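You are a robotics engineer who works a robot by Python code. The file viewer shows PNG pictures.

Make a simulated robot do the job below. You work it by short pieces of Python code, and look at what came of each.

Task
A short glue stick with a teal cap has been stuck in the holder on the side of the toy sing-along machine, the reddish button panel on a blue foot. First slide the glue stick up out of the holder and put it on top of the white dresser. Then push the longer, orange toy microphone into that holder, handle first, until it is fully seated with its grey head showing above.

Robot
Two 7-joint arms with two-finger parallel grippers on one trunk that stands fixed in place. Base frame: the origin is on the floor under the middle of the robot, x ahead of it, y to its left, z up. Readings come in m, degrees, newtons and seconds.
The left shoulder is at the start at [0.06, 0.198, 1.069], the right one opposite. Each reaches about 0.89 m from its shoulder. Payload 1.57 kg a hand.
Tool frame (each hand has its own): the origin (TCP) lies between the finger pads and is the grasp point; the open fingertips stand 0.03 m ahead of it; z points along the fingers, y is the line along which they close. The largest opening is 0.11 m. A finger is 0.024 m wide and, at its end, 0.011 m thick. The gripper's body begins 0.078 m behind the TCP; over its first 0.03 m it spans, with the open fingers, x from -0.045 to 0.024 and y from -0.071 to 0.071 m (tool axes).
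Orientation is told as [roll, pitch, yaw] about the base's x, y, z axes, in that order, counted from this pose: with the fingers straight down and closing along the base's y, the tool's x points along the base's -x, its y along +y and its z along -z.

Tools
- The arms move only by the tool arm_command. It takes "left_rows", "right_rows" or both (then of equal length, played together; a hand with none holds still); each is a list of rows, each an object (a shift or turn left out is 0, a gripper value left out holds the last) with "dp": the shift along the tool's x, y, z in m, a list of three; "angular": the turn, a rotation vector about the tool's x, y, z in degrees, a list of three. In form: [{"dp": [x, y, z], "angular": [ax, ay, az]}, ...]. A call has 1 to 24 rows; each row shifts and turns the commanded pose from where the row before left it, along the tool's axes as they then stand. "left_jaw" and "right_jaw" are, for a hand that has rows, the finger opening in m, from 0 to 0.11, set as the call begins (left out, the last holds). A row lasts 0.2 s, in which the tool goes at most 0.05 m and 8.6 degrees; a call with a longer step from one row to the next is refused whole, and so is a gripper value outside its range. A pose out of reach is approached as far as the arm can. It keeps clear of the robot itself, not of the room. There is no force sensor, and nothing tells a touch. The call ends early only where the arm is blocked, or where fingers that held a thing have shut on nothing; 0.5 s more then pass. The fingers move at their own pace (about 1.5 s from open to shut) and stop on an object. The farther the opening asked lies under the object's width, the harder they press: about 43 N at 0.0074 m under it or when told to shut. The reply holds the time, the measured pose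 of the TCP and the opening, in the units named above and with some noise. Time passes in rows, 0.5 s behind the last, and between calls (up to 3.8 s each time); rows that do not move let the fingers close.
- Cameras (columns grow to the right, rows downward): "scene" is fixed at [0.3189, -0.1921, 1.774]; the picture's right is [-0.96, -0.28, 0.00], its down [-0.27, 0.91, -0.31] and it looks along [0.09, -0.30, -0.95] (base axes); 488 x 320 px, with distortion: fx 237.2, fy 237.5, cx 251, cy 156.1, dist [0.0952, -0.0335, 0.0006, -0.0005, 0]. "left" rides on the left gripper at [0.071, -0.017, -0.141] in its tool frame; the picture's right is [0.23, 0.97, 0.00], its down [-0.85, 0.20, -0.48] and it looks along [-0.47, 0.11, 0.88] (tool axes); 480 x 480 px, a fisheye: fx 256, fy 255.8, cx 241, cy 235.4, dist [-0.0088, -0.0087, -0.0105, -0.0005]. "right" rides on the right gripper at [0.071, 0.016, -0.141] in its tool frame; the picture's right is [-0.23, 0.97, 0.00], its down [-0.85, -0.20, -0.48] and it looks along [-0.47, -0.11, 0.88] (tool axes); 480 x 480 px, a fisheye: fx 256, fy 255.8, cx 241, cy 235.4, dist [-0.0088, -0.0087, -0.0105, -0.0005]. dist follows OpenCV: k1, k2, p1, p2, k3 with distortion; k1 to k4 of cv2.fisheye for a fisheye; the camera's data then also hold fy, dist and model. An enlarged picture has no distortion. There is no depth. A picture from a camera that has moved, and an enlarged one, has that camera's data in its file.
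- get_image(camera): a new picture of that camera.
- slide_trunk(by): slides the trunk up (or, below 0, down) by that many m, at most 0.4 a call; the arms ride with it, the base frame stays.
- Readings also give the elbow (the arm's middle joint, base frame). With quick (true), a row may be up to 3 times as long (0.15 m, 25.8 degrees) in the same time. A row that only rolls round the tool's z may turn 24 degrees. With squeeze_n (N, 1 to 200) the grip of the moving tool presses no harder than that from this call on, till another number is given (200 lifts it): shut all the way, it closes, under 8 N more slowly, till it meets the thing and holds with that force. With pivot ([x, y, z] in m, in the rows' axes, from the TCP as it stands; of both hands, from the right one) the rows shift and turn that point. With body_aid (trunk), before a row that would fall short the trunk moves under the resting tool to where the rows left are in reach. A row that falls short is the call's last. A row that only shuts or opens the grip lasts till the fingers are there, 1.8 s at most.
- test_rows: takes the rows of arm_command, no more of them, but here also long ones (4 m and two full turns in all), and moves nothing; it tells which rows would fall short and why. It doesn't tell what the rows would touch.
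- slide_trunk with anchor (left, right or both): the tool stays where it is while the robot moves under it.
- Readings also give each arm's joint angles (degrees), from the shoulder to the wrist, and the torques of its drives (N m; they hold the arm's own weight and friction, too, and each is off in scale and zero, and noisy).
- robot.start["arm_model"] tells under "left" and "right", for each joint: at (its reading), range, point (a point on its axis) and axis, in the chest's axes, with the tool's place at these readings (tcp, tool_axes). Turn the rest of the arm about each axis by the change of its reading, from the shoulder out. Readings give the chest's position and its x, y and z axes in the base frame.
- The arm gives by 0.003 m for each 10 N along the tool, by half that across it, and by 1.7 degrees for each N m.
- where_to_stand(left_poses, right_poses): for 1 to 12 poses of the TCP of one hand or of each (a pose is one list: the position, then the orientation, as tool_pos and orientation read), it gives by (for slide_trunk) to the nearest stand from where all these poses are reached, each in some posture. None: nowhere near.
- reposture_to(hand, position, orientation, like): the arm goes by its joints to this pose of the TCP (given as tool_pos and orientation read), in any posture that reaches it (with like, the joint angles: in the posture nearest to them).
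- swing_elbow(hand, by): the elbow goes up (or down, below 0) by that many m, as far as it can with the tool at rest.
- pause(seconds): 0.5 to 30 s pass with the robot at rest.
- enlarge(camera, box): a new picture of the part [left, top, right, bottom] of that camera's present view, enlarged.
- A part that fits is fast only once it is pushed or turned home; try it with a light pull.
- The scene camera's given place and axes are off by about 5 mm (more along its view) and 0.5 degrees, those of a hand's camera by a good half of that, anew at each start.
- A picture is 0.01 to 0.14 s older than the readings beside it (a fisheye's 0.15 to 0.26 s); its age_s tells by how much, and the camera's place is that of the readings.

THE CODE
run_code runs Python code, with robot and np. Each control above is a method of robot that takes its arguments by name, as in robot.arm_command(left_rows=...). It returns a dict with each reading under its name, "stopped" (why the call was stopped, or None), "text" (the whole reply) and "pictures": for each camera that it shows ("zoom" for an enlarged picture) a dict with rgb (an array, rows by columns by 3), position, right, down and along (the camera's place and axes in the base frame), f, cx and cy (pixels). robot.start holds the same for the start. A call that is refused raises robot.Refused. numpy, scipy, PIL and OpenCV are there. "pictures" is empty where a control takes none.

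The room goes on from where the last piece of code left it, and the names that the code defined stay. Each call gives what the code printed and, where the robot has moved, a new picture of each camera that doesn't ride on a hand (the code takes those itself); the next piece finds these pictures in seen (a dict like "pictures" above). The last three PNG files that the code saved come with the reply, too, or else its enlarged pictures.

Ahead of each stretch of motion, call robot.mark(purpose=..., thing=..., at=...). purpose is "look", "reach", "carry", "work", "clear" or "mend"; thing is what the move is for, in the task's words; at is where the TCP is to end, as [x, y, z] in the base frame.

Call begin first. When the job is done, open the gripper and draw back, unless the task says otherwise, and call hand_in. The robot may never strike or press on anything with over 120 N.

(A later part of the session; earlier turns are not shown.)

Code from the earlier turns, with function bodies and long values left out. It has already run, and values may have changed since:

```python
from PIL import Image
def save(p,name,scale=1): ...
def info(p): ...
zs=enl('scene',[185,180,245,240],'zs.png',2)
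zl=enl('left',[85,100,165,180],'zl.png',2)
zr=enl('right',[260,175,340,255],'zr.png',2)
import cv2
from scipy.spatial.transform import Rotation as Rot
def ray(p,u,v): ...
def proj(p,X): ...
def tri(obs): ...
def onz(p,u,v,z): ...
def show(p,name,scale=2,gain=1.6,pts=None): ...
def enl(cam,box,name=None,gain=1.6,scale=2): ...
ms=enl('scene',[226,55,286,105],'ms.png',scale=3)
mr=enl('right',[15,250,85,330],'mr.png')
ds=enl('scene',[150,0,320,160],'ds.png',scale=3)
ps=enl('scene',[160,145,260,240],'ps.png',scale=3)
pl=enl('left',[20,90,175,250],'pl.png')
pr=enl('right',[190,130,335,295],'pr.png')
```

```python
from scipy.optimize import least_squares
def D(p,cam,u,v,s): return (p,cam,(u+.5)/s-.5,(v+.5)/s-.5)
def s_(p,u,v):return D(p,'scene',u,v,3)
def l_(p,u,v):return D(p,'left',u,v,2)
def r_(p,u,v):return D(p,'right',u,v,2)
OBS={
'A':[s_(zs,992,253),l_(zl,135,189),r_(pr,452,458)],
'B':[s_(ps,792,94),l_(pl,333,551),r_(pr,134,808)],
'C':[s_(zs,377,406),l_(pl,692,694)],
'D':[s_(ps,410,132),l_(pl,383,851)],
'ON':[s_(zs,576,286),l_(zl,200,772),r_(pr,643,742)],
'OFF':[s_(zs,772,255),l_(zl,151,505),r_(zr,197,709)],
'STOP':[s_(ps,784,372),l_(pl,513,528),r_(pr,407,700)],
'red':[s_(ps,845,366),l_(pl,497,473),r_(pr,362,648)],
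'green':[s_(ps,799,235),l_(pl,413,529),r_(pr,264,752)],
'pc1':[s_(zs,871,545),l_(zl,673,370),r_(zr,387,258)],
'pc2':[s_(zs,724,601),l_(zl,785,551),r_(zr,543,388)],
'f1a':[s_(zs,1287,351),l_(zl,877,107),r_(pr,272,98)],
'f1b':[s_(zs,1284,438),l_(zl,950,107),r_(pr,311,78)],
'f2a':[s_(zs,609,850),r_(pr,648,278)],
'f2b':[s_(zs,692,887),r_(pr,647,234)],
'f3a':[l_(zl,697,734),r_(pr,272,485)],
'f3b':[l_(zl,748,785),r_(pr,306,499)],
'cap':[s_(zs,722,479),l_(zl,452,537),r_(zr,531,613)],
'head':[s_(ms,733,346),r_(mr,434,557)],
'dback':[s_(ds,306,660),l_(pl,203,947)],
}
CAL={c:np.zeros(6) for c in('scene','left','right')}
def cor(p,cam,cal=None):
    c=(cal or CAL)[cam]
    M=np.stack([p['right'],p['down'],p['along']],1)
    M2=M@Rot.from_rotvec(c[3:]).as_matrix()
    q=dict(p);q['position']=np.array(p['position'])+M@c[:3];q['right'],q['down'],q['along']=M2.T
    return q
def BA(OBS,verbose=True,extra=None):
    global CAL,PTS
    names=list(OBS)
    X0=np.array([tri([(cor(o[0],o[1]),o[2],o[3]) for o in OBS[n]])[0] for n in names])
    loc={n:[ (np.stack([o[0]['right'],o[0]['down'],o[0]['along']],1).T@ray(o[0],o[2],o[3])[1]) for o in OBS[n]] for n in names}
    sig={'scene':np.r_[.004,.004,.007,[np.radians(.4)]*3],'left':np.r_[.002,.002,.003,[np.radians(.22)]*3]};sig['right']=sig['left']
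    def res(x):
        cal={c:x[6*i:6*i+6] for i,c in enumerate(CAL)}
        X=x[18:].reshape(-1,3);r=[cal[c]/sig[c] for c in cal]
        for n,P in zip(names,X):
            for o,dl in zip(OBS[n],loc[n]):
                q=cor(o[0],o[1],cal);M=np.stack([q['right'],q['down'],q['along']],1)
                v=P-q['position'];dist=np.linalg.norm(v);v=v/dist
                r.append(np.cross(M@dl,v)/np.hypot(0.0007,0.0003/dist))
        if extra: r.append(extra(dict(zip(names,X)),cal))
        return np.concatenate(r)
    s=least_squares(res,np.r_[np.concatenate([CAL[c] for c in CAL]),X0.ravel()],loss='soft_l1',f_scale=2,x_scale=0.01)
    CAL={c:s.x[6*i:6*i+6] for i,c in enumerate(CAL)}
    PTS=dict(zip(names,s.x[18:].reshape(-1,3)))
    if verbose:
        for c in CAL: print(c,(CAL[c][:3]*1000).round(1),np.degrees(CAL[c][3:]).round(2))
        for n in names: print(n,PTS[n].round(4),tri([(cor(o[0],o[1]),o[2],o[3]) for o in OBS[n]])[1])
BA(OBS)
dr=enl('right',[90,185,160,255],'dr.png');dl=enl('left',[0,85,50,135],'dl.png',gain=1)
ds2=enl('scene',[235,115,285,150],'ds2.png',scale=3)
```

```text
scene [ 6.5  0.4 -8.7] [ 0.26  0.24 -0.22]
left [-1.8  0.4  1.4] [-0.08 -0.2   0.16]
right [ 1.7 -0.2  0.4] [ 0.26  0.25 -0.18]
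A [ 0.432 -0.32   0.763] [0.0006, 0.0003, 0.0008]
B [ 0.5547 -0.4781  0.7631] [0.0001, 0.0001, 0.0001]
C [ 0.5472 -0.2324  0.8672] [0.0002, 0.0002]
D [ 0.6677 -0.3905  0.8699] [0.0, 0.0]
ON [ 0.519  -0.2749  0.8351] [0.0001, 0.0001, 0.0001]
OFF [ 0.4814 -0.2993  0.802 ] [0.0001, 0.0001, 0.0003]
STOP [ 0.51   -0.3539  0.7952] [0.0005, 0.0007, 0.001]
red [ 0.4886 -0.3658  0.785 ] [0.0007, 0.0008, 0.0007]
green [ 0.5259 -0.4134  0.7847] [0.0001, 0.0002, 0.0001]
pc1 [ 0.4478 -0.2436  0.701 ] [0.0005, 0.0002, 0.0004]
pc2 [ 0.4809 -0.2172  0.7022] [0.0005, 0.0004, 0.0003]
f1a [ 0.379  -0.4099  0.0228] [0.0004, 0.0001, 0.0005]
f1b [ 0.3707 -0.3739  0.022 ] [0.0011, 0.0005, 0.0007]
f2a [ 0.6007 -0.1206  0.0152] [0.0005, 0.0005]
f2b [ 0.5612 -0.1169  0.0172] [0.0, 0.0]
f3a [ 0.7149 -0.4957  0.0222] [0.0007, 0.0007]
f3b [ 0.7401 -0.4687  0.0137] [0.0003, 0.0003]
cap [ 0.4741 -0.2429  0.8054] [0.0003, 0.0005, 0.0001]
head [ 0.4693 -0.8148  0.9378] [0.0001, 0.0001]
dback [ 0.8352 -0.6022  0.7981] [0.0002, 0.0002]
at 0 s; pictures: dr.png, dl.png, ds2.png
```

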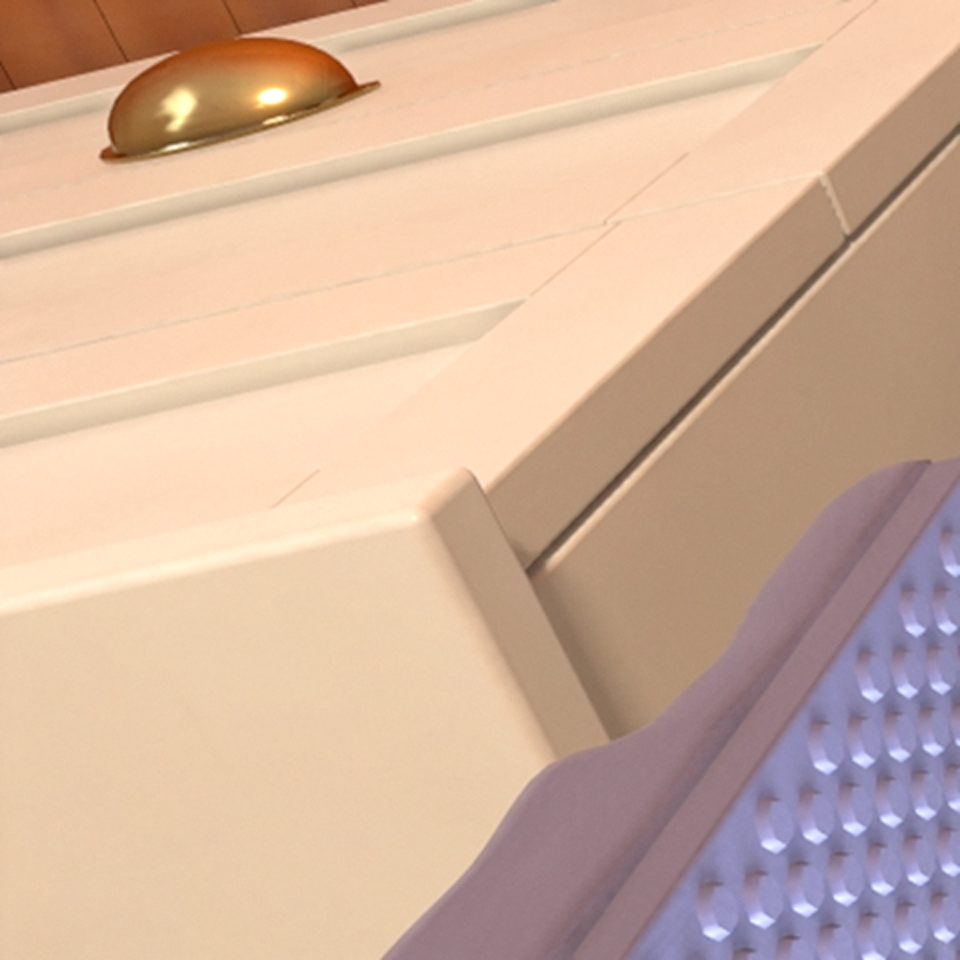

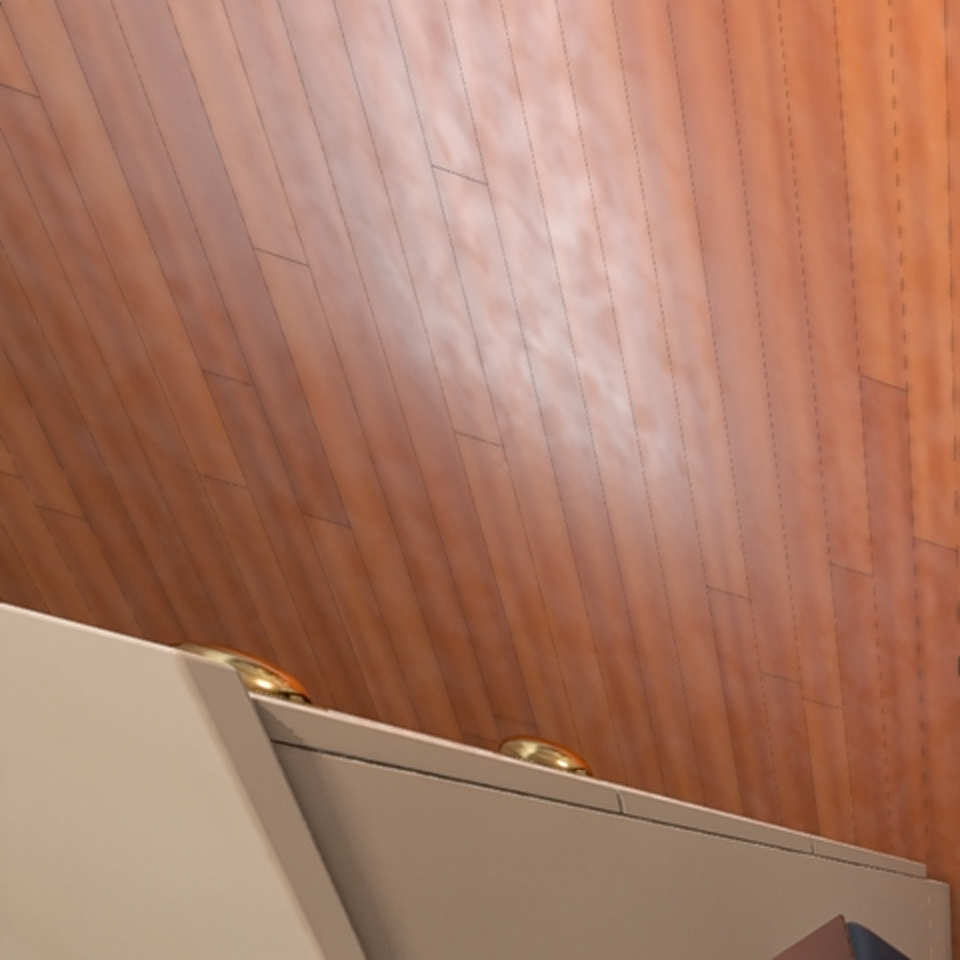

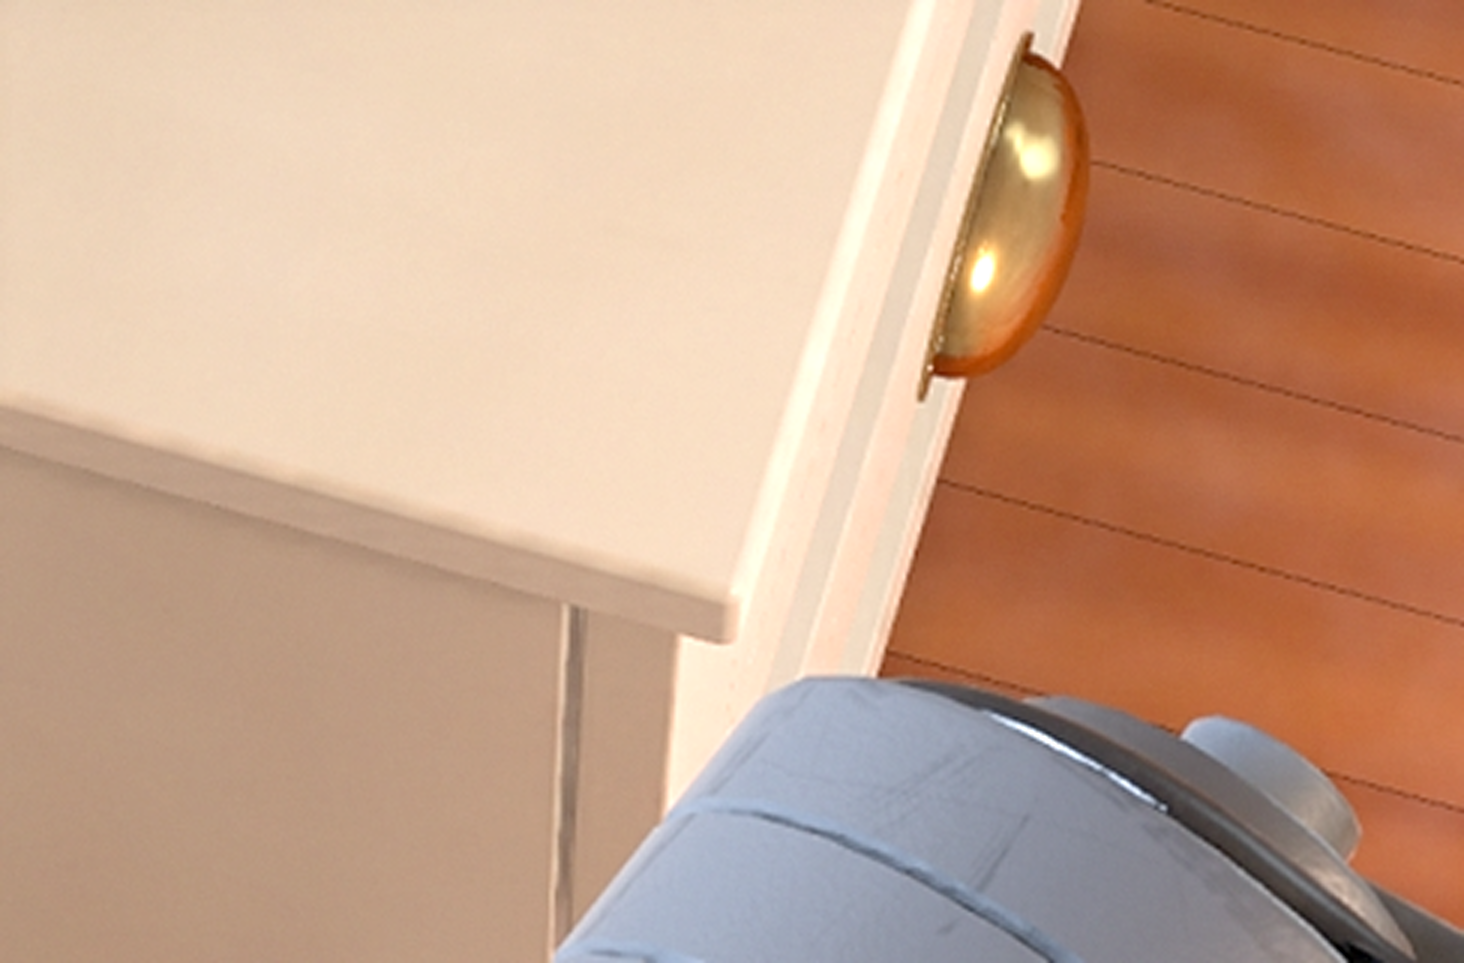

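```python
def oz(o,z): return onz(cor(o[0],o[1]),o[2],o[3],z)
fl=[s_(zs,1117,163),s_(zs,1080,277),s_(zs,1026,532),s_(zs,988,654),s_(zs,946,786),s_(zs,907,912),
r_(pr,416,174),r_(pr,479,160),r_(pr,549,143),r_(pr,611,129),r_(pr,678,92),r_(pr,743,77),r_(pr,232,231),r_(pr,292,218),r_(pr,125,89),r_(pr,188,74),
l_(zl,758,300),l_(zl,864,325),l_(pl,757,180),l_(pl,805,192),l_(pl,560,101),l_(pl,609,115),l_(pl,505,68),l_(pl,555,82)]
for i,o in enumerate(fl):print(i,o[1],oz(o,0))
OBS['dfront']=[s_(ds2,732,596),r_(dr,424,515),l_(dl,178,649)]
OBS['dfrontlow']=[s_(ds2,733,640),r_(dr,468,468),l_(dl,236,666)]
BA(OBS)
```

```text
0 scene [ 0.4805 -0.4734  0.    ]
1 scene [ 0.4811 -0.4183  0.    ]
2 scene [ 0.4699 -0.3023  0.    ]
3 scene [ 0.4699 -0.2468  0.    ]
4 scene [ 0.4703 -0.188   0.    ]
5 scene [ 0.4702 -0.133   0.    ]
6 right [ 0.4695 -0.3044  0.    ]
7 right [ 0.4702 -0.2487  0.    ]
8 right [ 0.4698 -0.1873  0.    ]
9 right [ 0.4703 -0.1336  0.    ]
10 right [ 0.4533 -0.0742  0.    ]
11 right [ 0.4537 -0.0193  0.    ]
12 right [ 0.4808 -0.4736  0.    ]
13 right [ 0.4817 -0.4189  0.    ]
14 right [ 0.3464 -0.531   0.    ]
15 right [ 0.3469 -0.4757  0.    ]
16 left [ 0.4817 -0.4748  0.    ]
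17 left [ 0.481  -0.4183  0.    ]
18 left [ 0.2471 -0.5904  0.    ]
19 left [ 0.2457 -0.5324  0.    ]
20 left [ 0.2243 -0.8173  0.    ]
21 left [ 0.2244 -0.7618  0.    ]
22 left [ 0.2081 -0.8759  0.    ]
23 left [ 0.2079 -0.8205  0.    ]
scene [ 6.4  0.4 -8.7] [ 0.26  0.23 -0.2 ]
left [-2.   0.5  1.8] [-0.06 -0.17  0.1 ]
right [ 1.8 -0.3 -0.1] [ 0.23  0.26 -0.13]
A [ 0.4323 -0.3198  0.7632] [0.0006, 0.0004, 0.0009]
B [ 0.5552 -0.4782  0.7626] [0.0002, 0.0002, 0.0]
C [ 0.5474 -0.2323  0.8671] [0.0001, 0.0001]
D [ 0.6682 -0.3905  0.8695] [0.0, 0.0]
ON [ 0.5192 -0.2747  0.8352] [0.0001, 0.0001, 0.0002]
OFF [ 0.4817 -0.2991  0.802 ] [0.0002, 0.0001, 0.0003]
STOP [ 0.5104 -0.3538  0.795 ] [0.0005, 0.0007, 0.001]
red [ 0.4889 -0.3657  0.7849] [0.0007, 0.0007, 0.0007]
green [ 0.5263 -0.4133  0.7844] [0.0001, 0.0001, 0.0002]
pc1 [ 0.4479 -0.2434  0.7016] [0.0005, 0.0002, 0.0003]
pc2 [ 0.481  -0.217   0.7028] [0.0004, 0.0003, 0.0003]
f1a [ 0.3792 -0.4091  0.0261] [0.0005, 0.0002, 0.0007]
f1b [ 0.3708 -0.3732  0.0255] [0.0011, 0.0005, 0.0006]
f2a [ 0.601  -0.1203  0.0169] [0.0005, 0.0005]
f2b [ 0.5615 -0.1166  0.0189] [0.0, 0.0]
f3a [ 0.7149 -0.4952  0.0233] [0.0008, 0.0008]
f3b [ 0.74   -0.4682  0.0148] [0.0005, 0.0005]
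cap [ 0.4743 -0.2426  0.8056] [0.0004, 0.0005, 0.0001]
head [ 0.469  -0.8146  0.938 ] [0.0003, 0.0003]
dback [ 0.8361 -0.6024  0.7974] [0.0004, 0.0004]
dfront [ 0.386  -0.6015  0.7971] [0.0004, 0.0004, 0.0007]
dfrontlow [ 0.3857 -0.6024  0.7779] [0.0003, 0.0002, 0.0001]
at 0 s; pictures: none, as the robot has not moved
```

```python
OBS.update({'fl0':[fl[0],fl[12],fl[16]],'fl1':[fl[1],fl[13],fl[17]],'fl2':[fl[2],fl[6]],'fl3':[fl[3],fl[7]],'fl4':[fl[4],fl[8]],'fl5':[fl[5],fl[9]]})
def extra(P,cal):
    return np.array([P[n][2]/.001 for n in P if n.startswith('fl')]+[(P['A'][2]-P['B'][2])/.001,(P['C'][2]-P['D'][2])/.001,(P['dback'][2]-P['dfront'][2])/.001])
BA(OBS,extra=extra)
def circ(c,r,n=60):
    t=np.linspace(0,2*np.pi,n,endpoint=False);return np.array(c)+r*np.stack([np.cos(t),np.sin(t),0*t],1)
cx_,cy_,cz_=PTS['cap']
pts=[(circ([cx_,cy_,cz_-.001],.014),(255,255,0)),(circ([cx_,cy_,.775],.0185),(0,0,255)),(circ([cx_,cy_,.703],.0185),(0,255,0))]
show(cor(zs,'scene'),'a.png',3,pts=pts);show(cor(zl,'left'),'b.png',pts=pts);show(cor(zr,'right'),'c.png',pts=pts)
```

```text
scene [ 6.4  0.8 -9.3] [ 0.28  0.24 -0.21]
left [-2.1  0.5  1.8] [-0.05 -0.13  0.12]
right [ 1.7 -0.3 -0.1] [ 0.24  0.26 -0.12]
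A [ 0.4323 -0.3198  0.7625] [0.0006, 0.0004, 0.0009]
B [ 0.5553 -0.4782  0.7623] [0.0002, 0.0002, 0.0]
C [ 0.547  -0.2316  0.8681] [0.0001, 0.0001]
D [ 0.6688 -0.3908  0.8684] [0.0, 0.0]
ON [ 0.5193 -0.2746  0.8349] [0.0001, 0.0001, 0.0002]
OFF [ 0.4817 -0.2991  0.8017] [0.0002, 0.0001, 0.0003]
STOP [ 0.5104 -0.3538  0.7946] [0.0005, 0.0007, 0.001]
red [ 0.489  -0.3657  0.7845] [0.0007, 0.0007, 0.0007]
green [ 0.5264 -0.4134  0.7839] [0.0001, 0.0001, 0.0002]
pc1 [ 0.4479 -0.2433  0.7012] [0.0005, 0.0002, 0.0003]
pc2 [ 0.481  -0.2168  0.7024] [0.0004, 0.0003, 0.0003]
f1a [ 0.3791 -0.4092  0.0237] [0.0007, 0.0, 0.0007]
f1b [ 0.3707 -0.3731  0.0232] [0.0008, 0.0004, 0.0005]
f2a [ 0.6006 -0.1203  0.0175] [0.0006, 0.0006]
f2b [ 0.5611 -0.1166  0.0197] [0.0001, 0.0001]
f3a [ 0.7154 -0.4953  0.0208] [0.0009, 0.0009]
f3b [ 0.7406 -0.4682  0.0124] [0.0006, 0.0006]
cap [ 0.4743 -0.2425  0.8054] [0.0004, 0.0005, 0.0001]
head [ 0.4692 -0.8153  0.9374] [0.0003, 0.0003]
dback [ 0.8367 -0.6029  0.7964] [0.0003, 0.0003]
dfront [ 0.386  -0.6019  0.7964] [0.0004, 0.0005, 0.0007]
dfrontlow [ 0.3858 -0.6028  0.7771] [0.0003, 0.0002, 0.0001]
fl0 [ 4.812e-01 -4.733e-01  1.000e-04] [0.0003, 0.0005, 0.0008]
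fl1 [ 0.4814 -0.4179 -0.    ] [0.0001, 0.0005, 0.0005]
fl2 [ 4.698e-01 -3.031e-01 -1.000e-04] [0.0005, 0.0005]
fl3 [ 0.4703 -0.2475 -0.    ] [0.0006, 0.0006]
fl4 [ 0.4702 -0.1869  0.    ] [0.0006, 0.0006]
fl5 [ 0.4706 -0.1327  0.    ] [0.0001, 0.0001]
at 0 s; pictures: a.png, b.png, c.png
```

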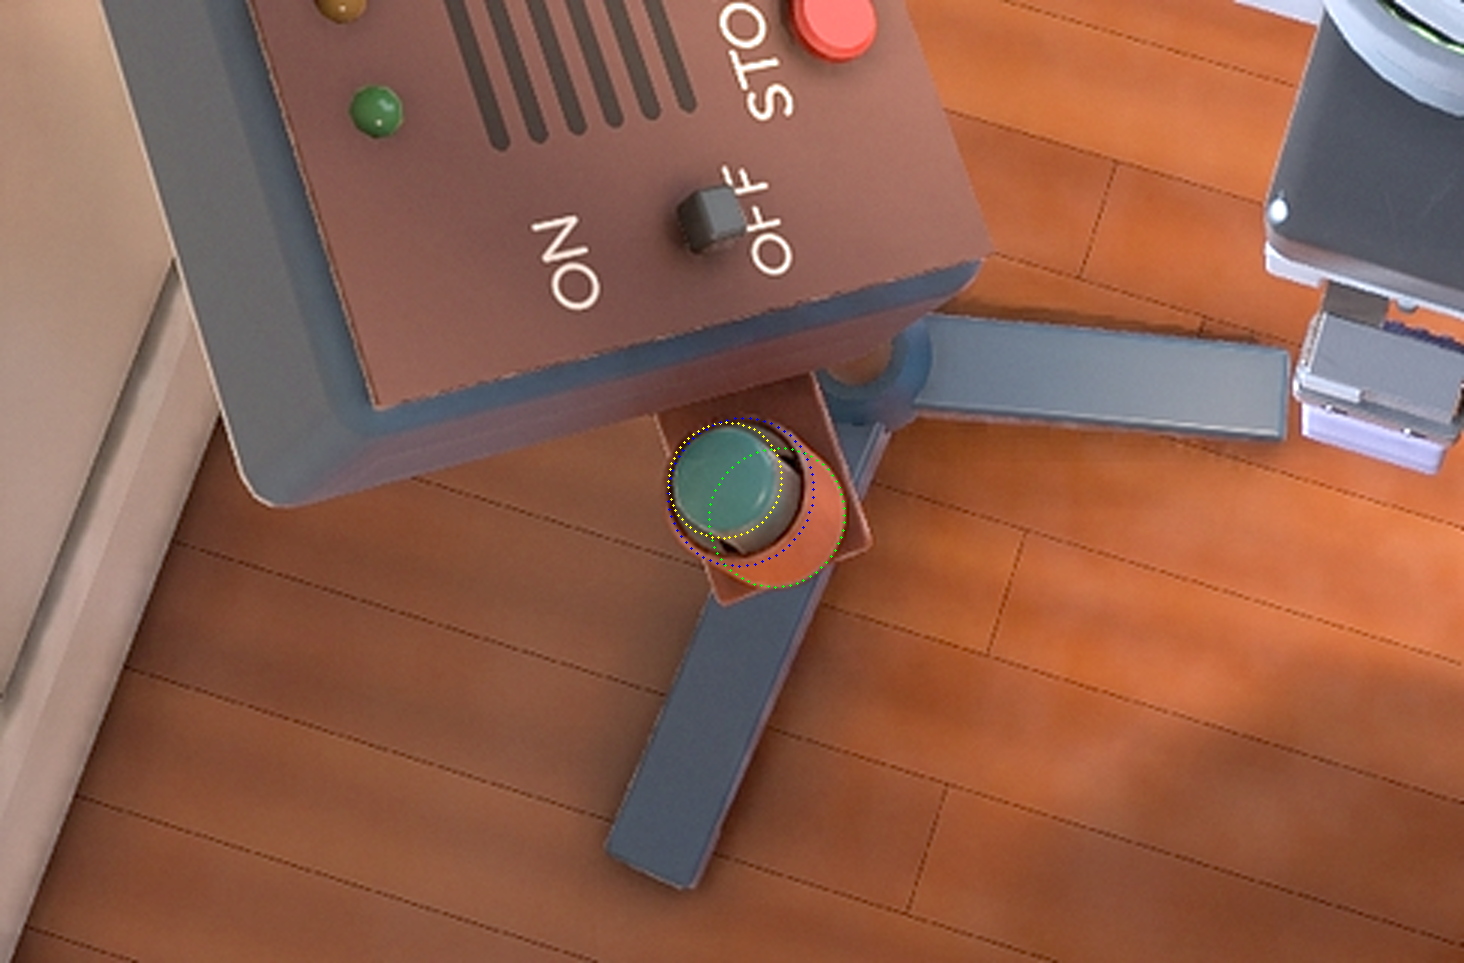

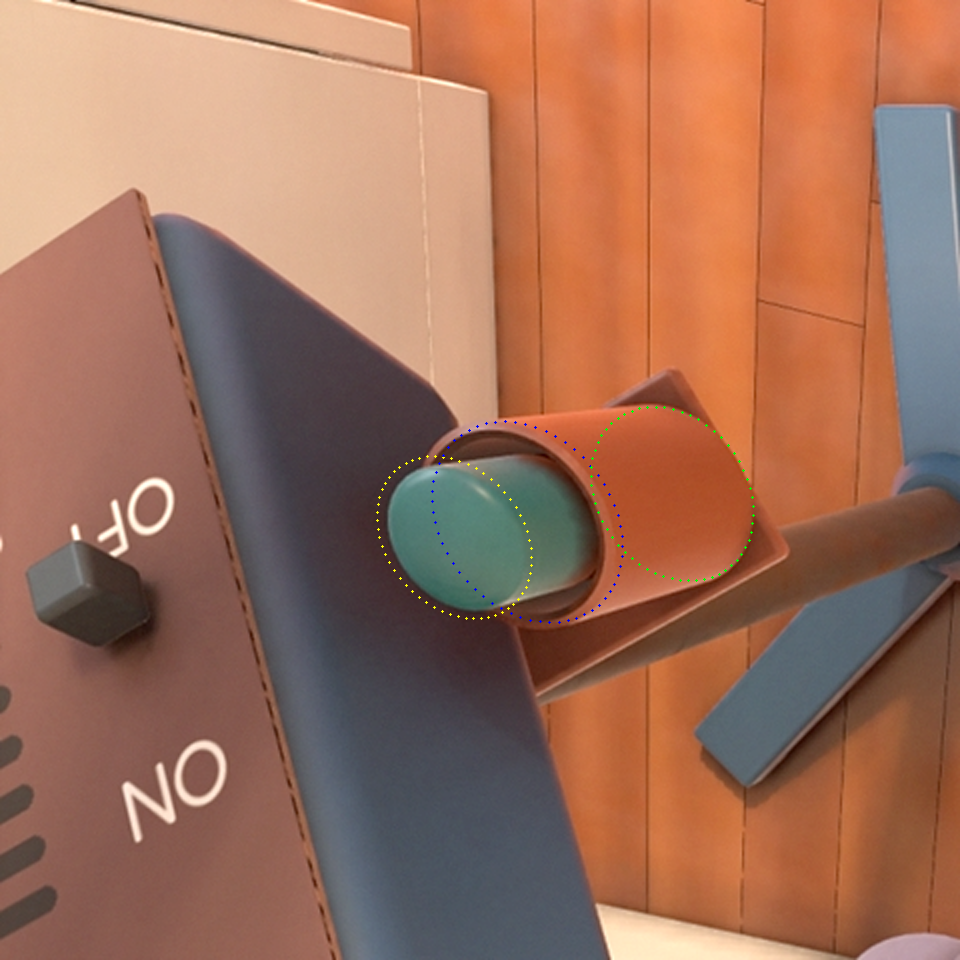

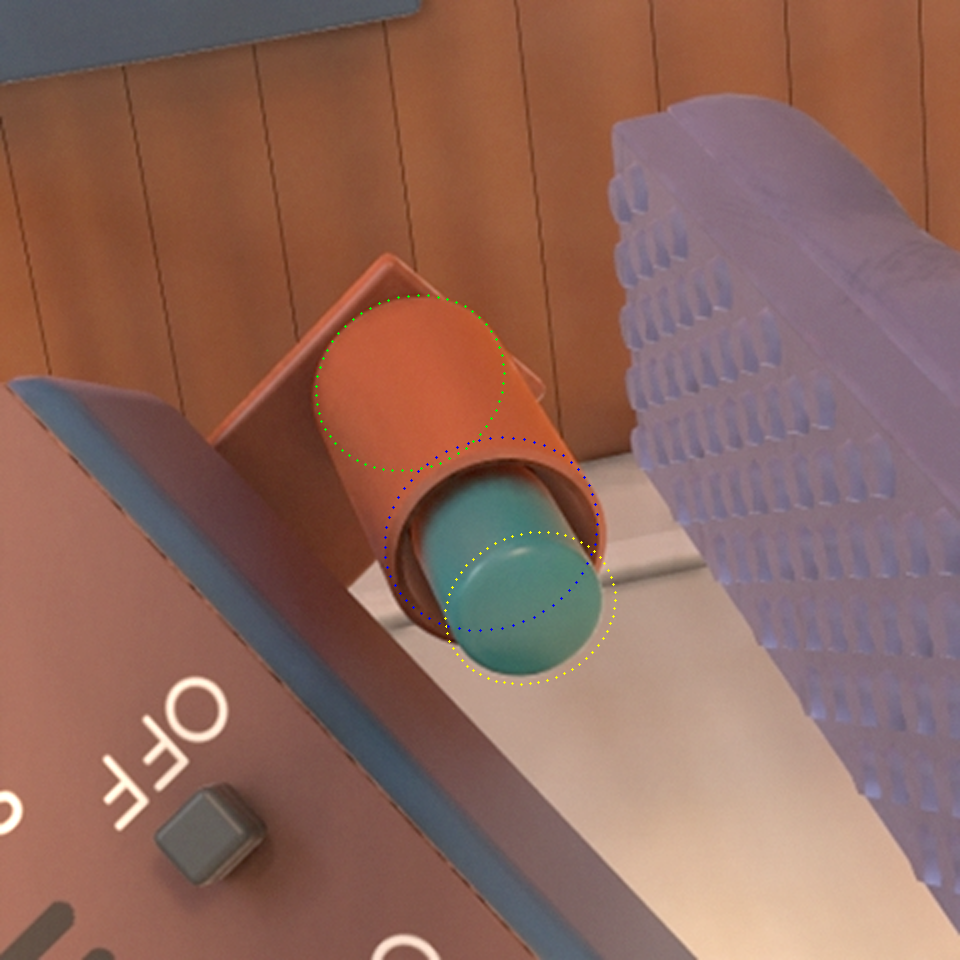

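```python
H=np.array([.4743,-.2425])
pts=[(circ([*H,.804],.0125),(255,255,0)),(circ([*H,.781],.0183),(0,0,255)),(circ([*H,.703],.0183),(0,255,0))]
show(cor(zr,'right'),'c.png',pts=pts)
hx,hy,hz=PTS['head']
def sph(p,c,r):
    d=np.array(c)-p['position'];d/=np.linalg.norm(d);a=np.cross(d,[0,0,1]);a/=np.linalg.norm(a);b=np.cross(d,a)
    t=np.linspace(0,2*np.pi,60)[:,None];return c+r*(a*np.cos(t)+b*np.sin(t))
for p,c,n,s in((ms,'scene','a.png',3),(mr,'right','b.png',2)):
    q=cor(p,c)
    show(q,n,s,pts=[(sph(q,PTS['head'],.0215),(255,255,0)),(circ([hx,hy,.797],.012),(0,0,255)),(circ([hx,hy,.92],.0135),(0,255,0))])
for yaw in (-52,0,38,-90,-142):
  print(yaw,robot.where_to_stand(right_poses=[[*H,.815,0,0,yaw],[*H,.95,0,0,yaw],[.47,-.68,.91,0,0,yaw],[hx,hy,.92,0,0,yaw],[hx,hy,1.03,0,0,yaw]]))
```

```text
-52 {'stopped': None, 'text': 'by: None', 'by': None, 'pictures': {}}
0 {'stopped': None, 'text': 'by: None', 'by': None, 'pictures': {}}
38 {'stopped': None, 'text': 'by: None', 'by': None, 'pictures': {}}
-90 {'stopped': None, 'text': 'by: None', 'by': None, 'pictures': {}}
-142 {'stopped': None, 'text': 'by: None', 'by': None, 'pictures': {}}
at 0 s; pictures: scene, c.png, a.png, b.png
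```

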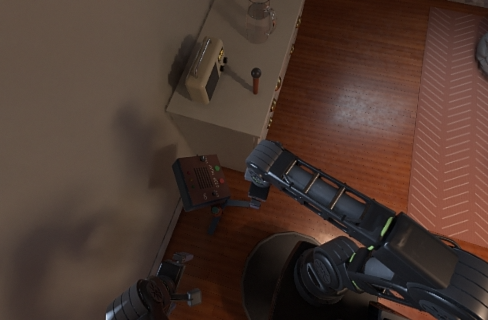

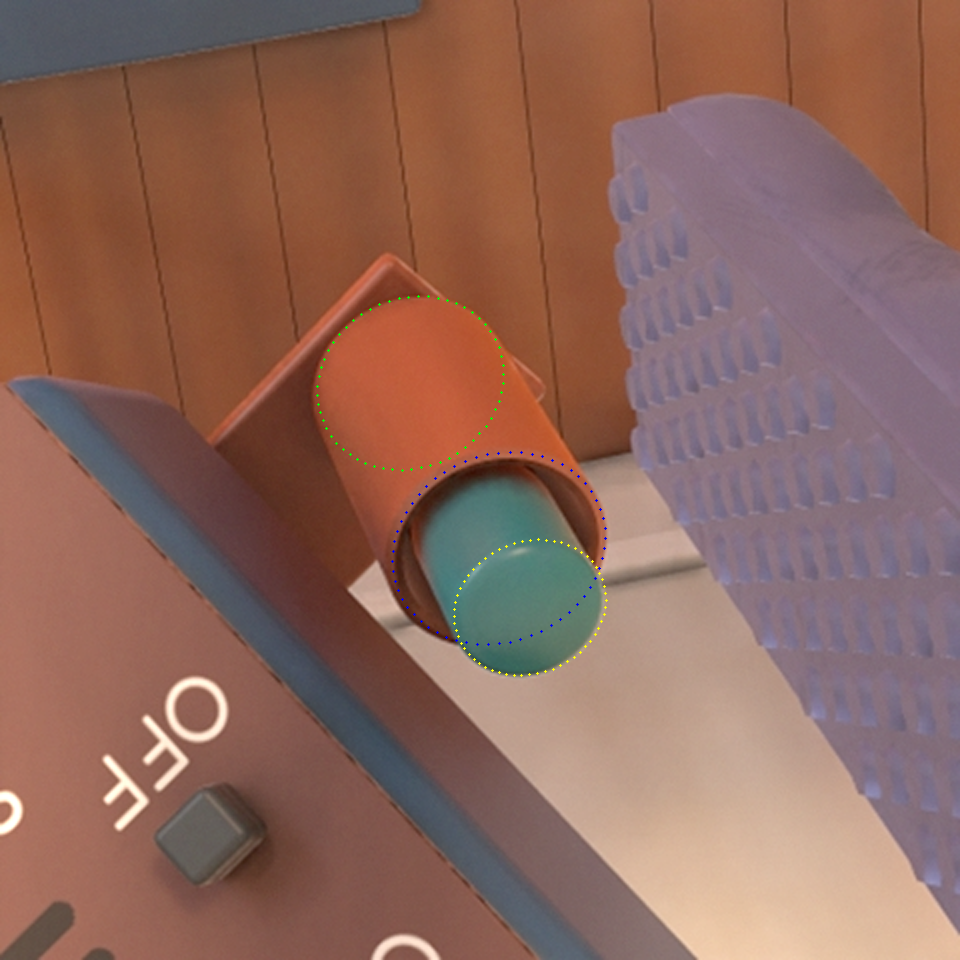

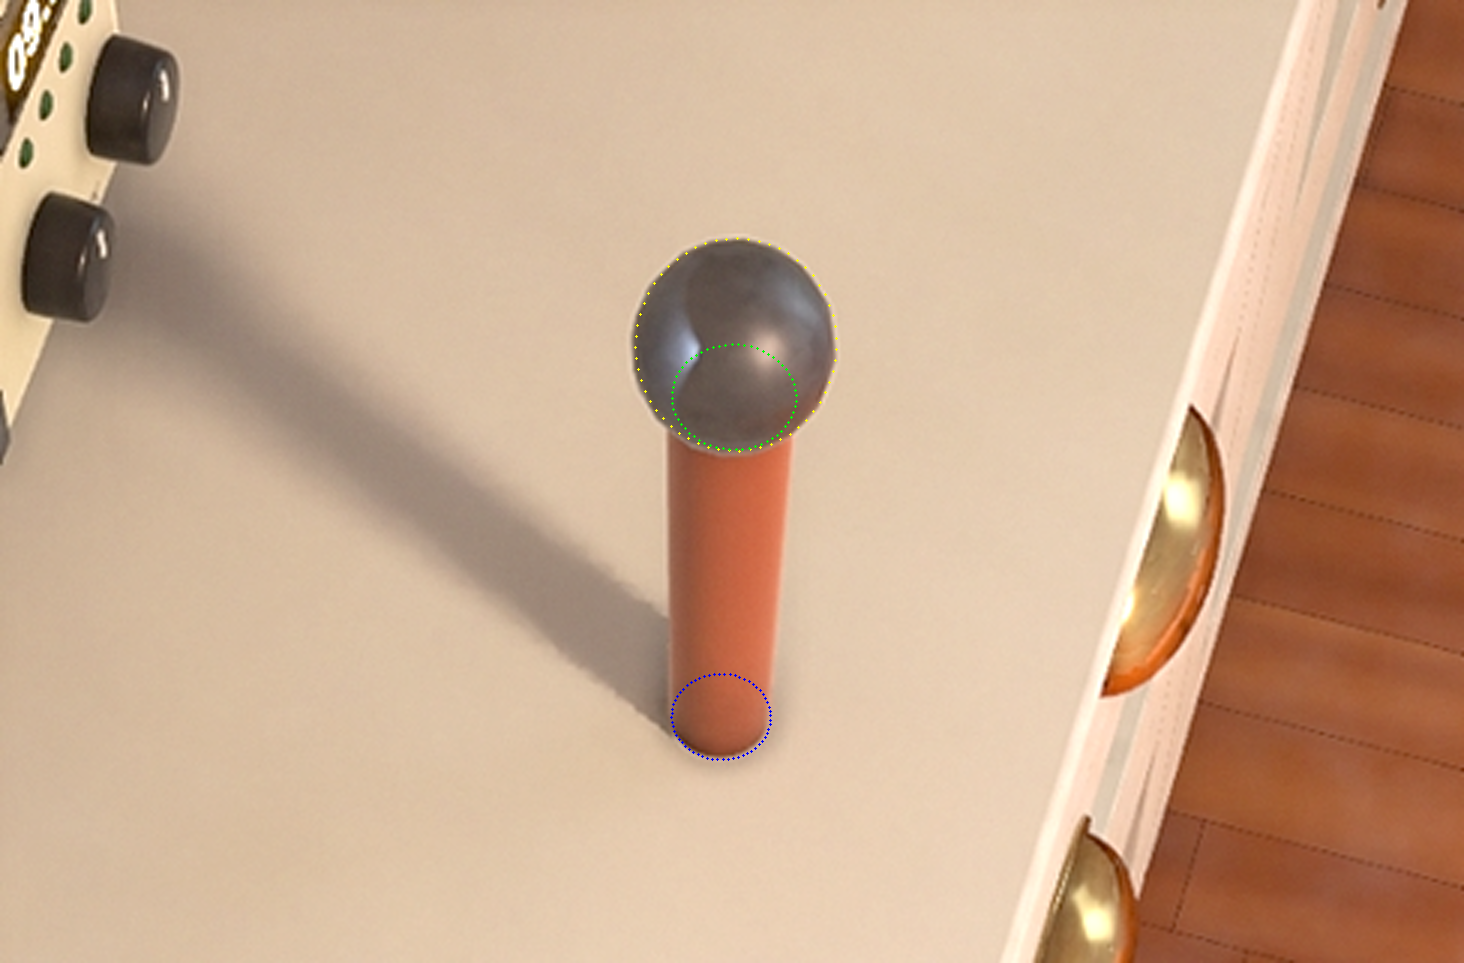

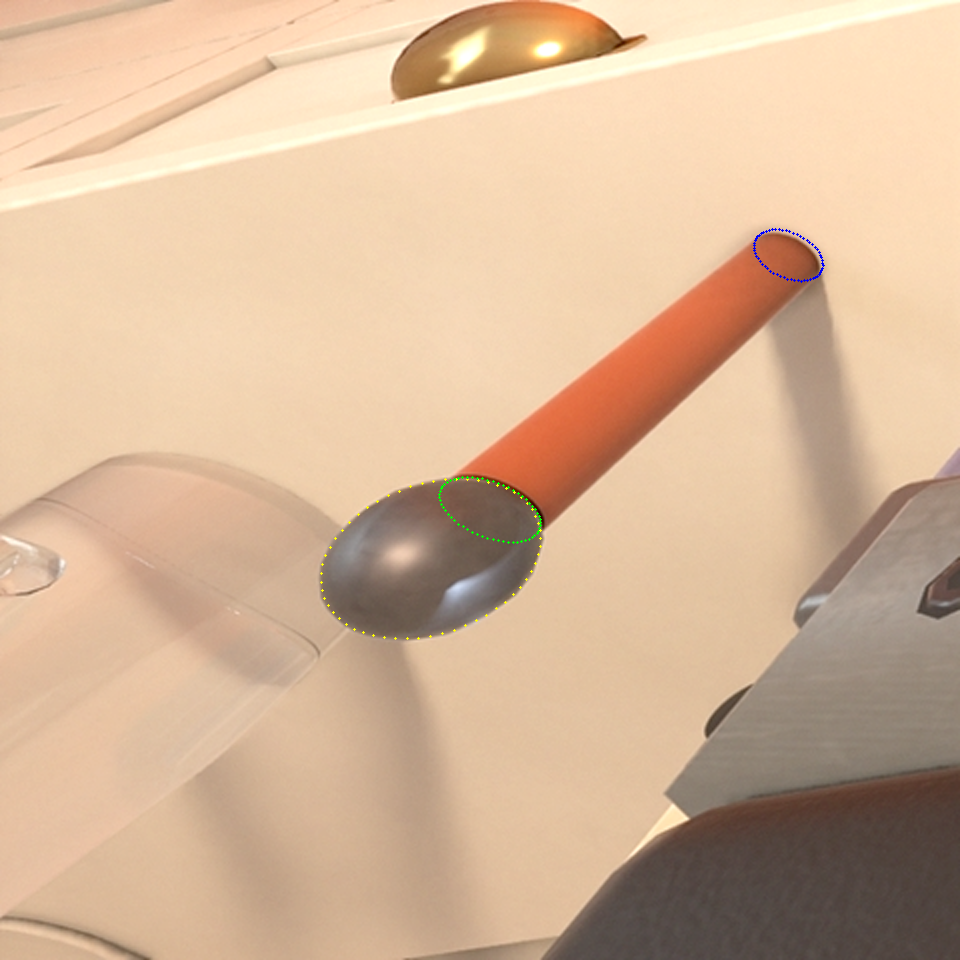

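```python
R0=np.diag([-1.,1,-1])
def Rof(o): return Rot.from_euler('xyz',o,degrees=True).as_matrix()@R0
def eul(Rm): return Rot.from_matrix(Rm@R0.T).as_euler('xyz',degrees=True)
def ori(tilt,yaw): return [0,-tilt,yaw]
print(Rof(ori(50,-52)).round(2))
AM=robot.start['arm_model']
def fk(q,hand='right',chest=np.array([0.0008,-0.0007,1.0684])):
    m=AM[hand];Rm=np.eye(3);t=np.zeros(3);P=[];A=[]
    for i in range(7):
        a=np.array(m['axis'][i]);a=a/np.linalg.norm(a);p=np.array(m['point'][i])
        P.append(Rm@p+t+chest);A.append(Rm@a)
        Ri=Rot.from_rotvec(a*np.radians(q[i]-m['at'][i])).as_matrix()
        t=t+Rm@(p-Ri@p);Rm=Rm@Ri
    return Rm@np.array(m['tcp'])+t+chest,Rm@np.array(m['tool_axes']).T,np.array(P),np.array(A)
def ik(p,Rm,q0,hand='right'):
    rg=np.array(AM[hand]['range']);q0=np.array(q0,float)
    def f(q):
        t,R_,_,_=fk(q,hand);return np.r_[(t-p)*100,Rot.from_matrix(R_@Rm.T).as_rotvec()*30,(q-q0)*.001]
    s=least_squares(f,np.clip(q0,rg[:,0]+1.1,rg[:,1]-1.1),bounds=(rg[:,0]+1,rg[:,1]-1));return s.x,np.linalg.norm(s.fun[:6])
M=np.array([.4694,-.8153])
def longrows(p,Rm,wps):
    rows=[]
    for p2,R2 in wps:
        rows.append({'dp':(Rm.T@(np.array(p2)-p)).tolist(),'angular':Rot.from_matrix(Rm.T@R2).as_rotvec(degrees=True).tolist()});p,Rm=np.array(p2),R2
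    return rows
p0=np.array(robot.start['right_tool_pos']);Rr0=Rof(robot.start['right_orientation'])
for t1,y1,t2,y2 in((20,-52,55,-52),(20,-30,55,-30),(25,-25,50,-25),(30,-30,60,-30)):
    wps=[([*H,.87],ori(t1,y1)),([*H,.812],ori(t1,y1)),([*H,.93],ori(t1,y1)),([.42,-.45,.98],ori(t1,-40)),([.50,-.66,.95],ori(t1,-46)),([.50,-.66,.905],ori(t1,-46)),([.42,-.74,.96],ori(t2,-55)),([*M,.905],ori(t2,-55)),([*M,.95],ori(t2,-55)),([.38,-.5,.96],ori(t2,-45)),([*H,.91],ori(t2,y2)),([*H,.81],ori(t2,y2))]
    q=robot.start['right_joint angles']
    print('---',t1,y1,t2,y2)
    for p,o in wps:
        q,e=ik(np.array(p),Rof(o),q);print(np.round(p,3),q.round(0),round(e,3),fk(q)[2][3].round(2))
    print(robot.test_rows(right_rows=longrows(p0,Rr0,[(p,Rof(o)) for p,o in wps]))['text'])
```

```text
[[-0.4   0.79  0.47]
 [ 0.51  0.62 -0.6 ]
 [-0.77  0.   -0.64]]
--- 20 -52 55 -52
[ 0.474 -0.242  0.87 ] [111. -62. 100. 124.  48.  34.  16.] 0.0 [ 0.19 -0.02  1.28]
[ 0.474 -0.242  0.812] [119. -63. 110. 124.  54.  25.  13.] 0.0 [ 0.22 -0.03  1.27]
[ 0.474 -0.242  0.93 ] [105. -62.  90. 122.  43.  44.  18.] 0.0 [ 0.16 -0.01  1.29]
[ 0.42 -0.45  0.98] [117. -34.  72. 120.  28.  38. -17.] 0.0 [ 0.16 -0.17  1.36]
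[ 0.5  -0.66  0.95] [ 62.  31.  31.  71. -41.  53.  21.] 0.001 [ 0.16 -0.43  1.25]
[ 0.5   -0.66   0.905] [ 62.  34.  29.  74. -43.  48.  23.] 0.0 [ 0.17 -0.44  1.24]
[ 0.42 -0.74  0.96] [ 28.  17. -31. 104.  -1. -10.  -2.] 0.001 [ 0.16 -0.36  1.31]
[ 0.469 -0.815  0.905] [ 46.  35. -15.  79.  -4.  -5.   1.] 0.0 [ 0.2  -0.42  1.23]
[ 0.469 -0.815  0.95 ] [ 43.  31. -17.  79.  -4.  -1.   1.] 0.0 [ 0.19 -0.41  1.25]
[ 0.38 -0.5   0.96] [ 97. -18.  55. 146.   8. -23.  -6.] 1.335 [ 0.1  -0.24  1.37]
[ 0.474 -0.242  0.91 ] [110. -45. 127. 135.  99. -37. -31.] 0.001 [ 0.17 -0.07  1.33]
[ 0.474 -0.242  0.81 ] [120. -64. 136. 131.  88. -32.  -6.] 0.0 [ 0.23 -0.01  1.25]
right hand would fall short: row 10, 11, 12 (row 10: joint 4, 5 at its end (1 is at the shoulder); short by 0.014 m and 0.0 degrees; another posture of the arm reaches the last pose; with body_aid the robot looks for a place from which the rows are in reach)
--- 20 -30 55 -30
[ 0.474 -0.242  0.87 ] [114. -47. 105. 129.  42.  22.  -6.] 0.001 [ 0.19 -0.08  1.33]
[ 0.474 -0.242  0.812] [128. -46. 120. 129.  46.  11. -10.] 0.0 [ 0.23 -0.11  1.31]
[ 0.474 -0.242  0.93 ] [104. -47.  92. 127.  36.  33.  -2.] 0.0 [ 0.15 -0.07  1.34]
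[ 0.42 -0.45  0.98] [116. -33.  72. 120.  27.  38. -17.] 0.0 [ 0.16 -0.17  1.36]
[ 0.5  -0.66  0.95] [ 62.  31.  31.  71. -41.  53.  21.] 0.001 [ 0.16 -0.43  1.25]
[ 0.5   -0.66   0.905] [ 62.  34.  30.  74. -43.  48.  23.] 0.0 [ 0.17 -0.44  1.24]
[ 0.42 -0.74  0.96] [ 28.  17. -31. 104.  -1. -10.  -2.] 0.001 [ 0.16 -0.36  1.31]
[ 0.469 -0.815  0.905] [ 46.  35. -15.  79.  -4.  -5.   1.] 0.0 [ 0.2  -0.42  1.23]
[ 0.469 -0.815  0.95 ] [ 43.  31. -17.  79.  -4.  -1.   1.] 0.0 [ 0.19 -0.41  1.25]
[ 0.38 -0.5   0.96] [ 97. -18.  55. 146.   8. -23.  -6.] 1.335 [ 0.1  -0.24  1.37]
[ 0.474 -0.242  0.91 ] [ 97. -59. 107. 146.  26. -18.  31.] 0.768 [ 0.13 -0.    1.3 ]
[ 0.474 -0.242  0.81 ] [114. -73. 126. 143.  29. -34.  42.] 0.0 [0.21 0.02 1.23]
right hand would fall short: row 10, 11, 12 (row 10: joint 4 at its end (1 is at the shoulder); short by 0.014 m and 0.0 degrees; another posture of the arm reaches the last pose; with body_aid the robot looks for a place from which the rows are in reach)
--- 25 -25 50 -25
[ 0.474 -0.242  0.87 ] [115. -39. 109. 133.  32.  10.  -3.] 0.001 [ 0.18 -0.12  1.35]
[ 0.474 -0.242  0.812] [120. -57. 111. 133.  98.  18. -60.] 0.002 [ 0.22 -0.05  1.29]
[ 0.474 -0.242  0.93 ] [102. -67.  83. 131.  70.  42. -32.] 0.0 [0.15 0.01 1.28]
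[ 0.42 -0.45  0.98] [123. -54.  68. 125.  60.  46. -42.] 0.0 [ 0.22 -0.09  1.31]
[ 0.5  -0.66  0.95] [ 57.  26.  21.  78. -36.  43.  21.] 0.001 [ 0.16 -0.41  1.27]
[ 0.5   -0.66   0.905] [ 56.  29.  19.  80. -39.  38.  24.] 0.0 [ 0.17 -0.42  1.26]
[ 0.42 -0.74  0.96] [  78.   16.   28.  101. -104.   13.   89.] 0.002 [ 0.1 -0.4  1.3]
[ 0.469 -0.815  0.905] [ 75.  38.  31.  75. -90.  17.  65.] 0.001 [ 0.13 -0.47  1.21]
[ 0.469 -0.815  0.95 ] [ 78.  35.  37.  75. -80.  21.  53.] 0.0 [ 0.12 -0.46  1.22]
[ 0.38 -0.5   0.96] [111. -33.  64. 146. -31. -20.  41.] 0.001 [ 0.14 -0.17  1.37]
[ 0.474 -0.242  0.91 ] [ 98. -56. 101. 146.  -4. -16.  51.] 0.846 [ 0.13 -0.02  1.31]
[ 0.474 -0.242  0.81 ] [113. -74. 120. 144.   6. -34.  57.] 0.0 [0.21 0.03 1.23]
right hand would fall short: row 11, 12 (row 11: joint 4 at its end (1 is at the shoulder); short by 0.268 m and 20.0 degrees; another posture of the arm reaches the last pose; with body_aid the robot looks for a place from which the rows are in reach)
--- 30 -30 60 -30
[ 0.474 -0.242  0.87 ] [112. -42. 109. 136.  30.   5.   8.] 0.001 [ 0.17 -0.1   1.34]
[ 0.474 -0.242  0.812] [112. -75. 105. 135. 110.  28. -54.] 0.001 [0.2  0.03 1.23]
[ 0.474 -0.242  0.93 ] [ 99. -79.  82. 134.  80.  45. -30.] 0.0 [0.14 0.05 1.23]
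[ 0.42 -0.45  0.98] [123. -60.  66. 129.  73.  46. -51.] 0.0 [ 0.23 -0.07  1.29]
[ 0.5  -0.66  0.95] [ 53.  22.  15.  85. -37.  34.  24.] 0.001 [ 0.16 -0.4   1.29]
[ 0.5   -0.66   0.905] [ 52.  26.  12.  86. -40.  29.  27.] 0.0 [ 0.17 -0.41  1.27]
[ 0.42 -0.74  0.96] [ 36.  16. -22. 107.   2. -19.  -7.] 0.001 [ 0.15 -0.37  1.31]
[ 0.469 -0.815  0.905] [ 47.  35. -14.  82.  -2. -14.  -2.] 0.0 [ 0.2  -0.42  1.23]
[ 0.469 -0.815  0.95 ] [ 44.  30. -16.  83.  -1.  -9.  -2.] 0.0 [ 0.19 -0.41  1.26]
[ 0.38 -0.5   0.96] [112. -20.  69. 146.   1. -30.   4.] 2.557 [ 0.13 -0.23  1.37]
[ 0.474 -0.242  0.91 ] [ 95. -71. 108. 146.  21. -20.  46.] 1.299 [0.12 0.04 1.25]
[ 0.474 -0.242  0.81 ] [109. -83. 126. 142.  32. -35.  51.] 0.0 [0.19 0.06 1.18]
right hand would fall short: row 10, 11, 12 (row 10: joint 4 at its end (1 is at the shoulder); short by 0.029 m and 1.0 degrees; another posture of the arm reaches the last pose; with body_aid the robot looks for a place from which the rows are in reach)
at 0 s; pictures: scene
```

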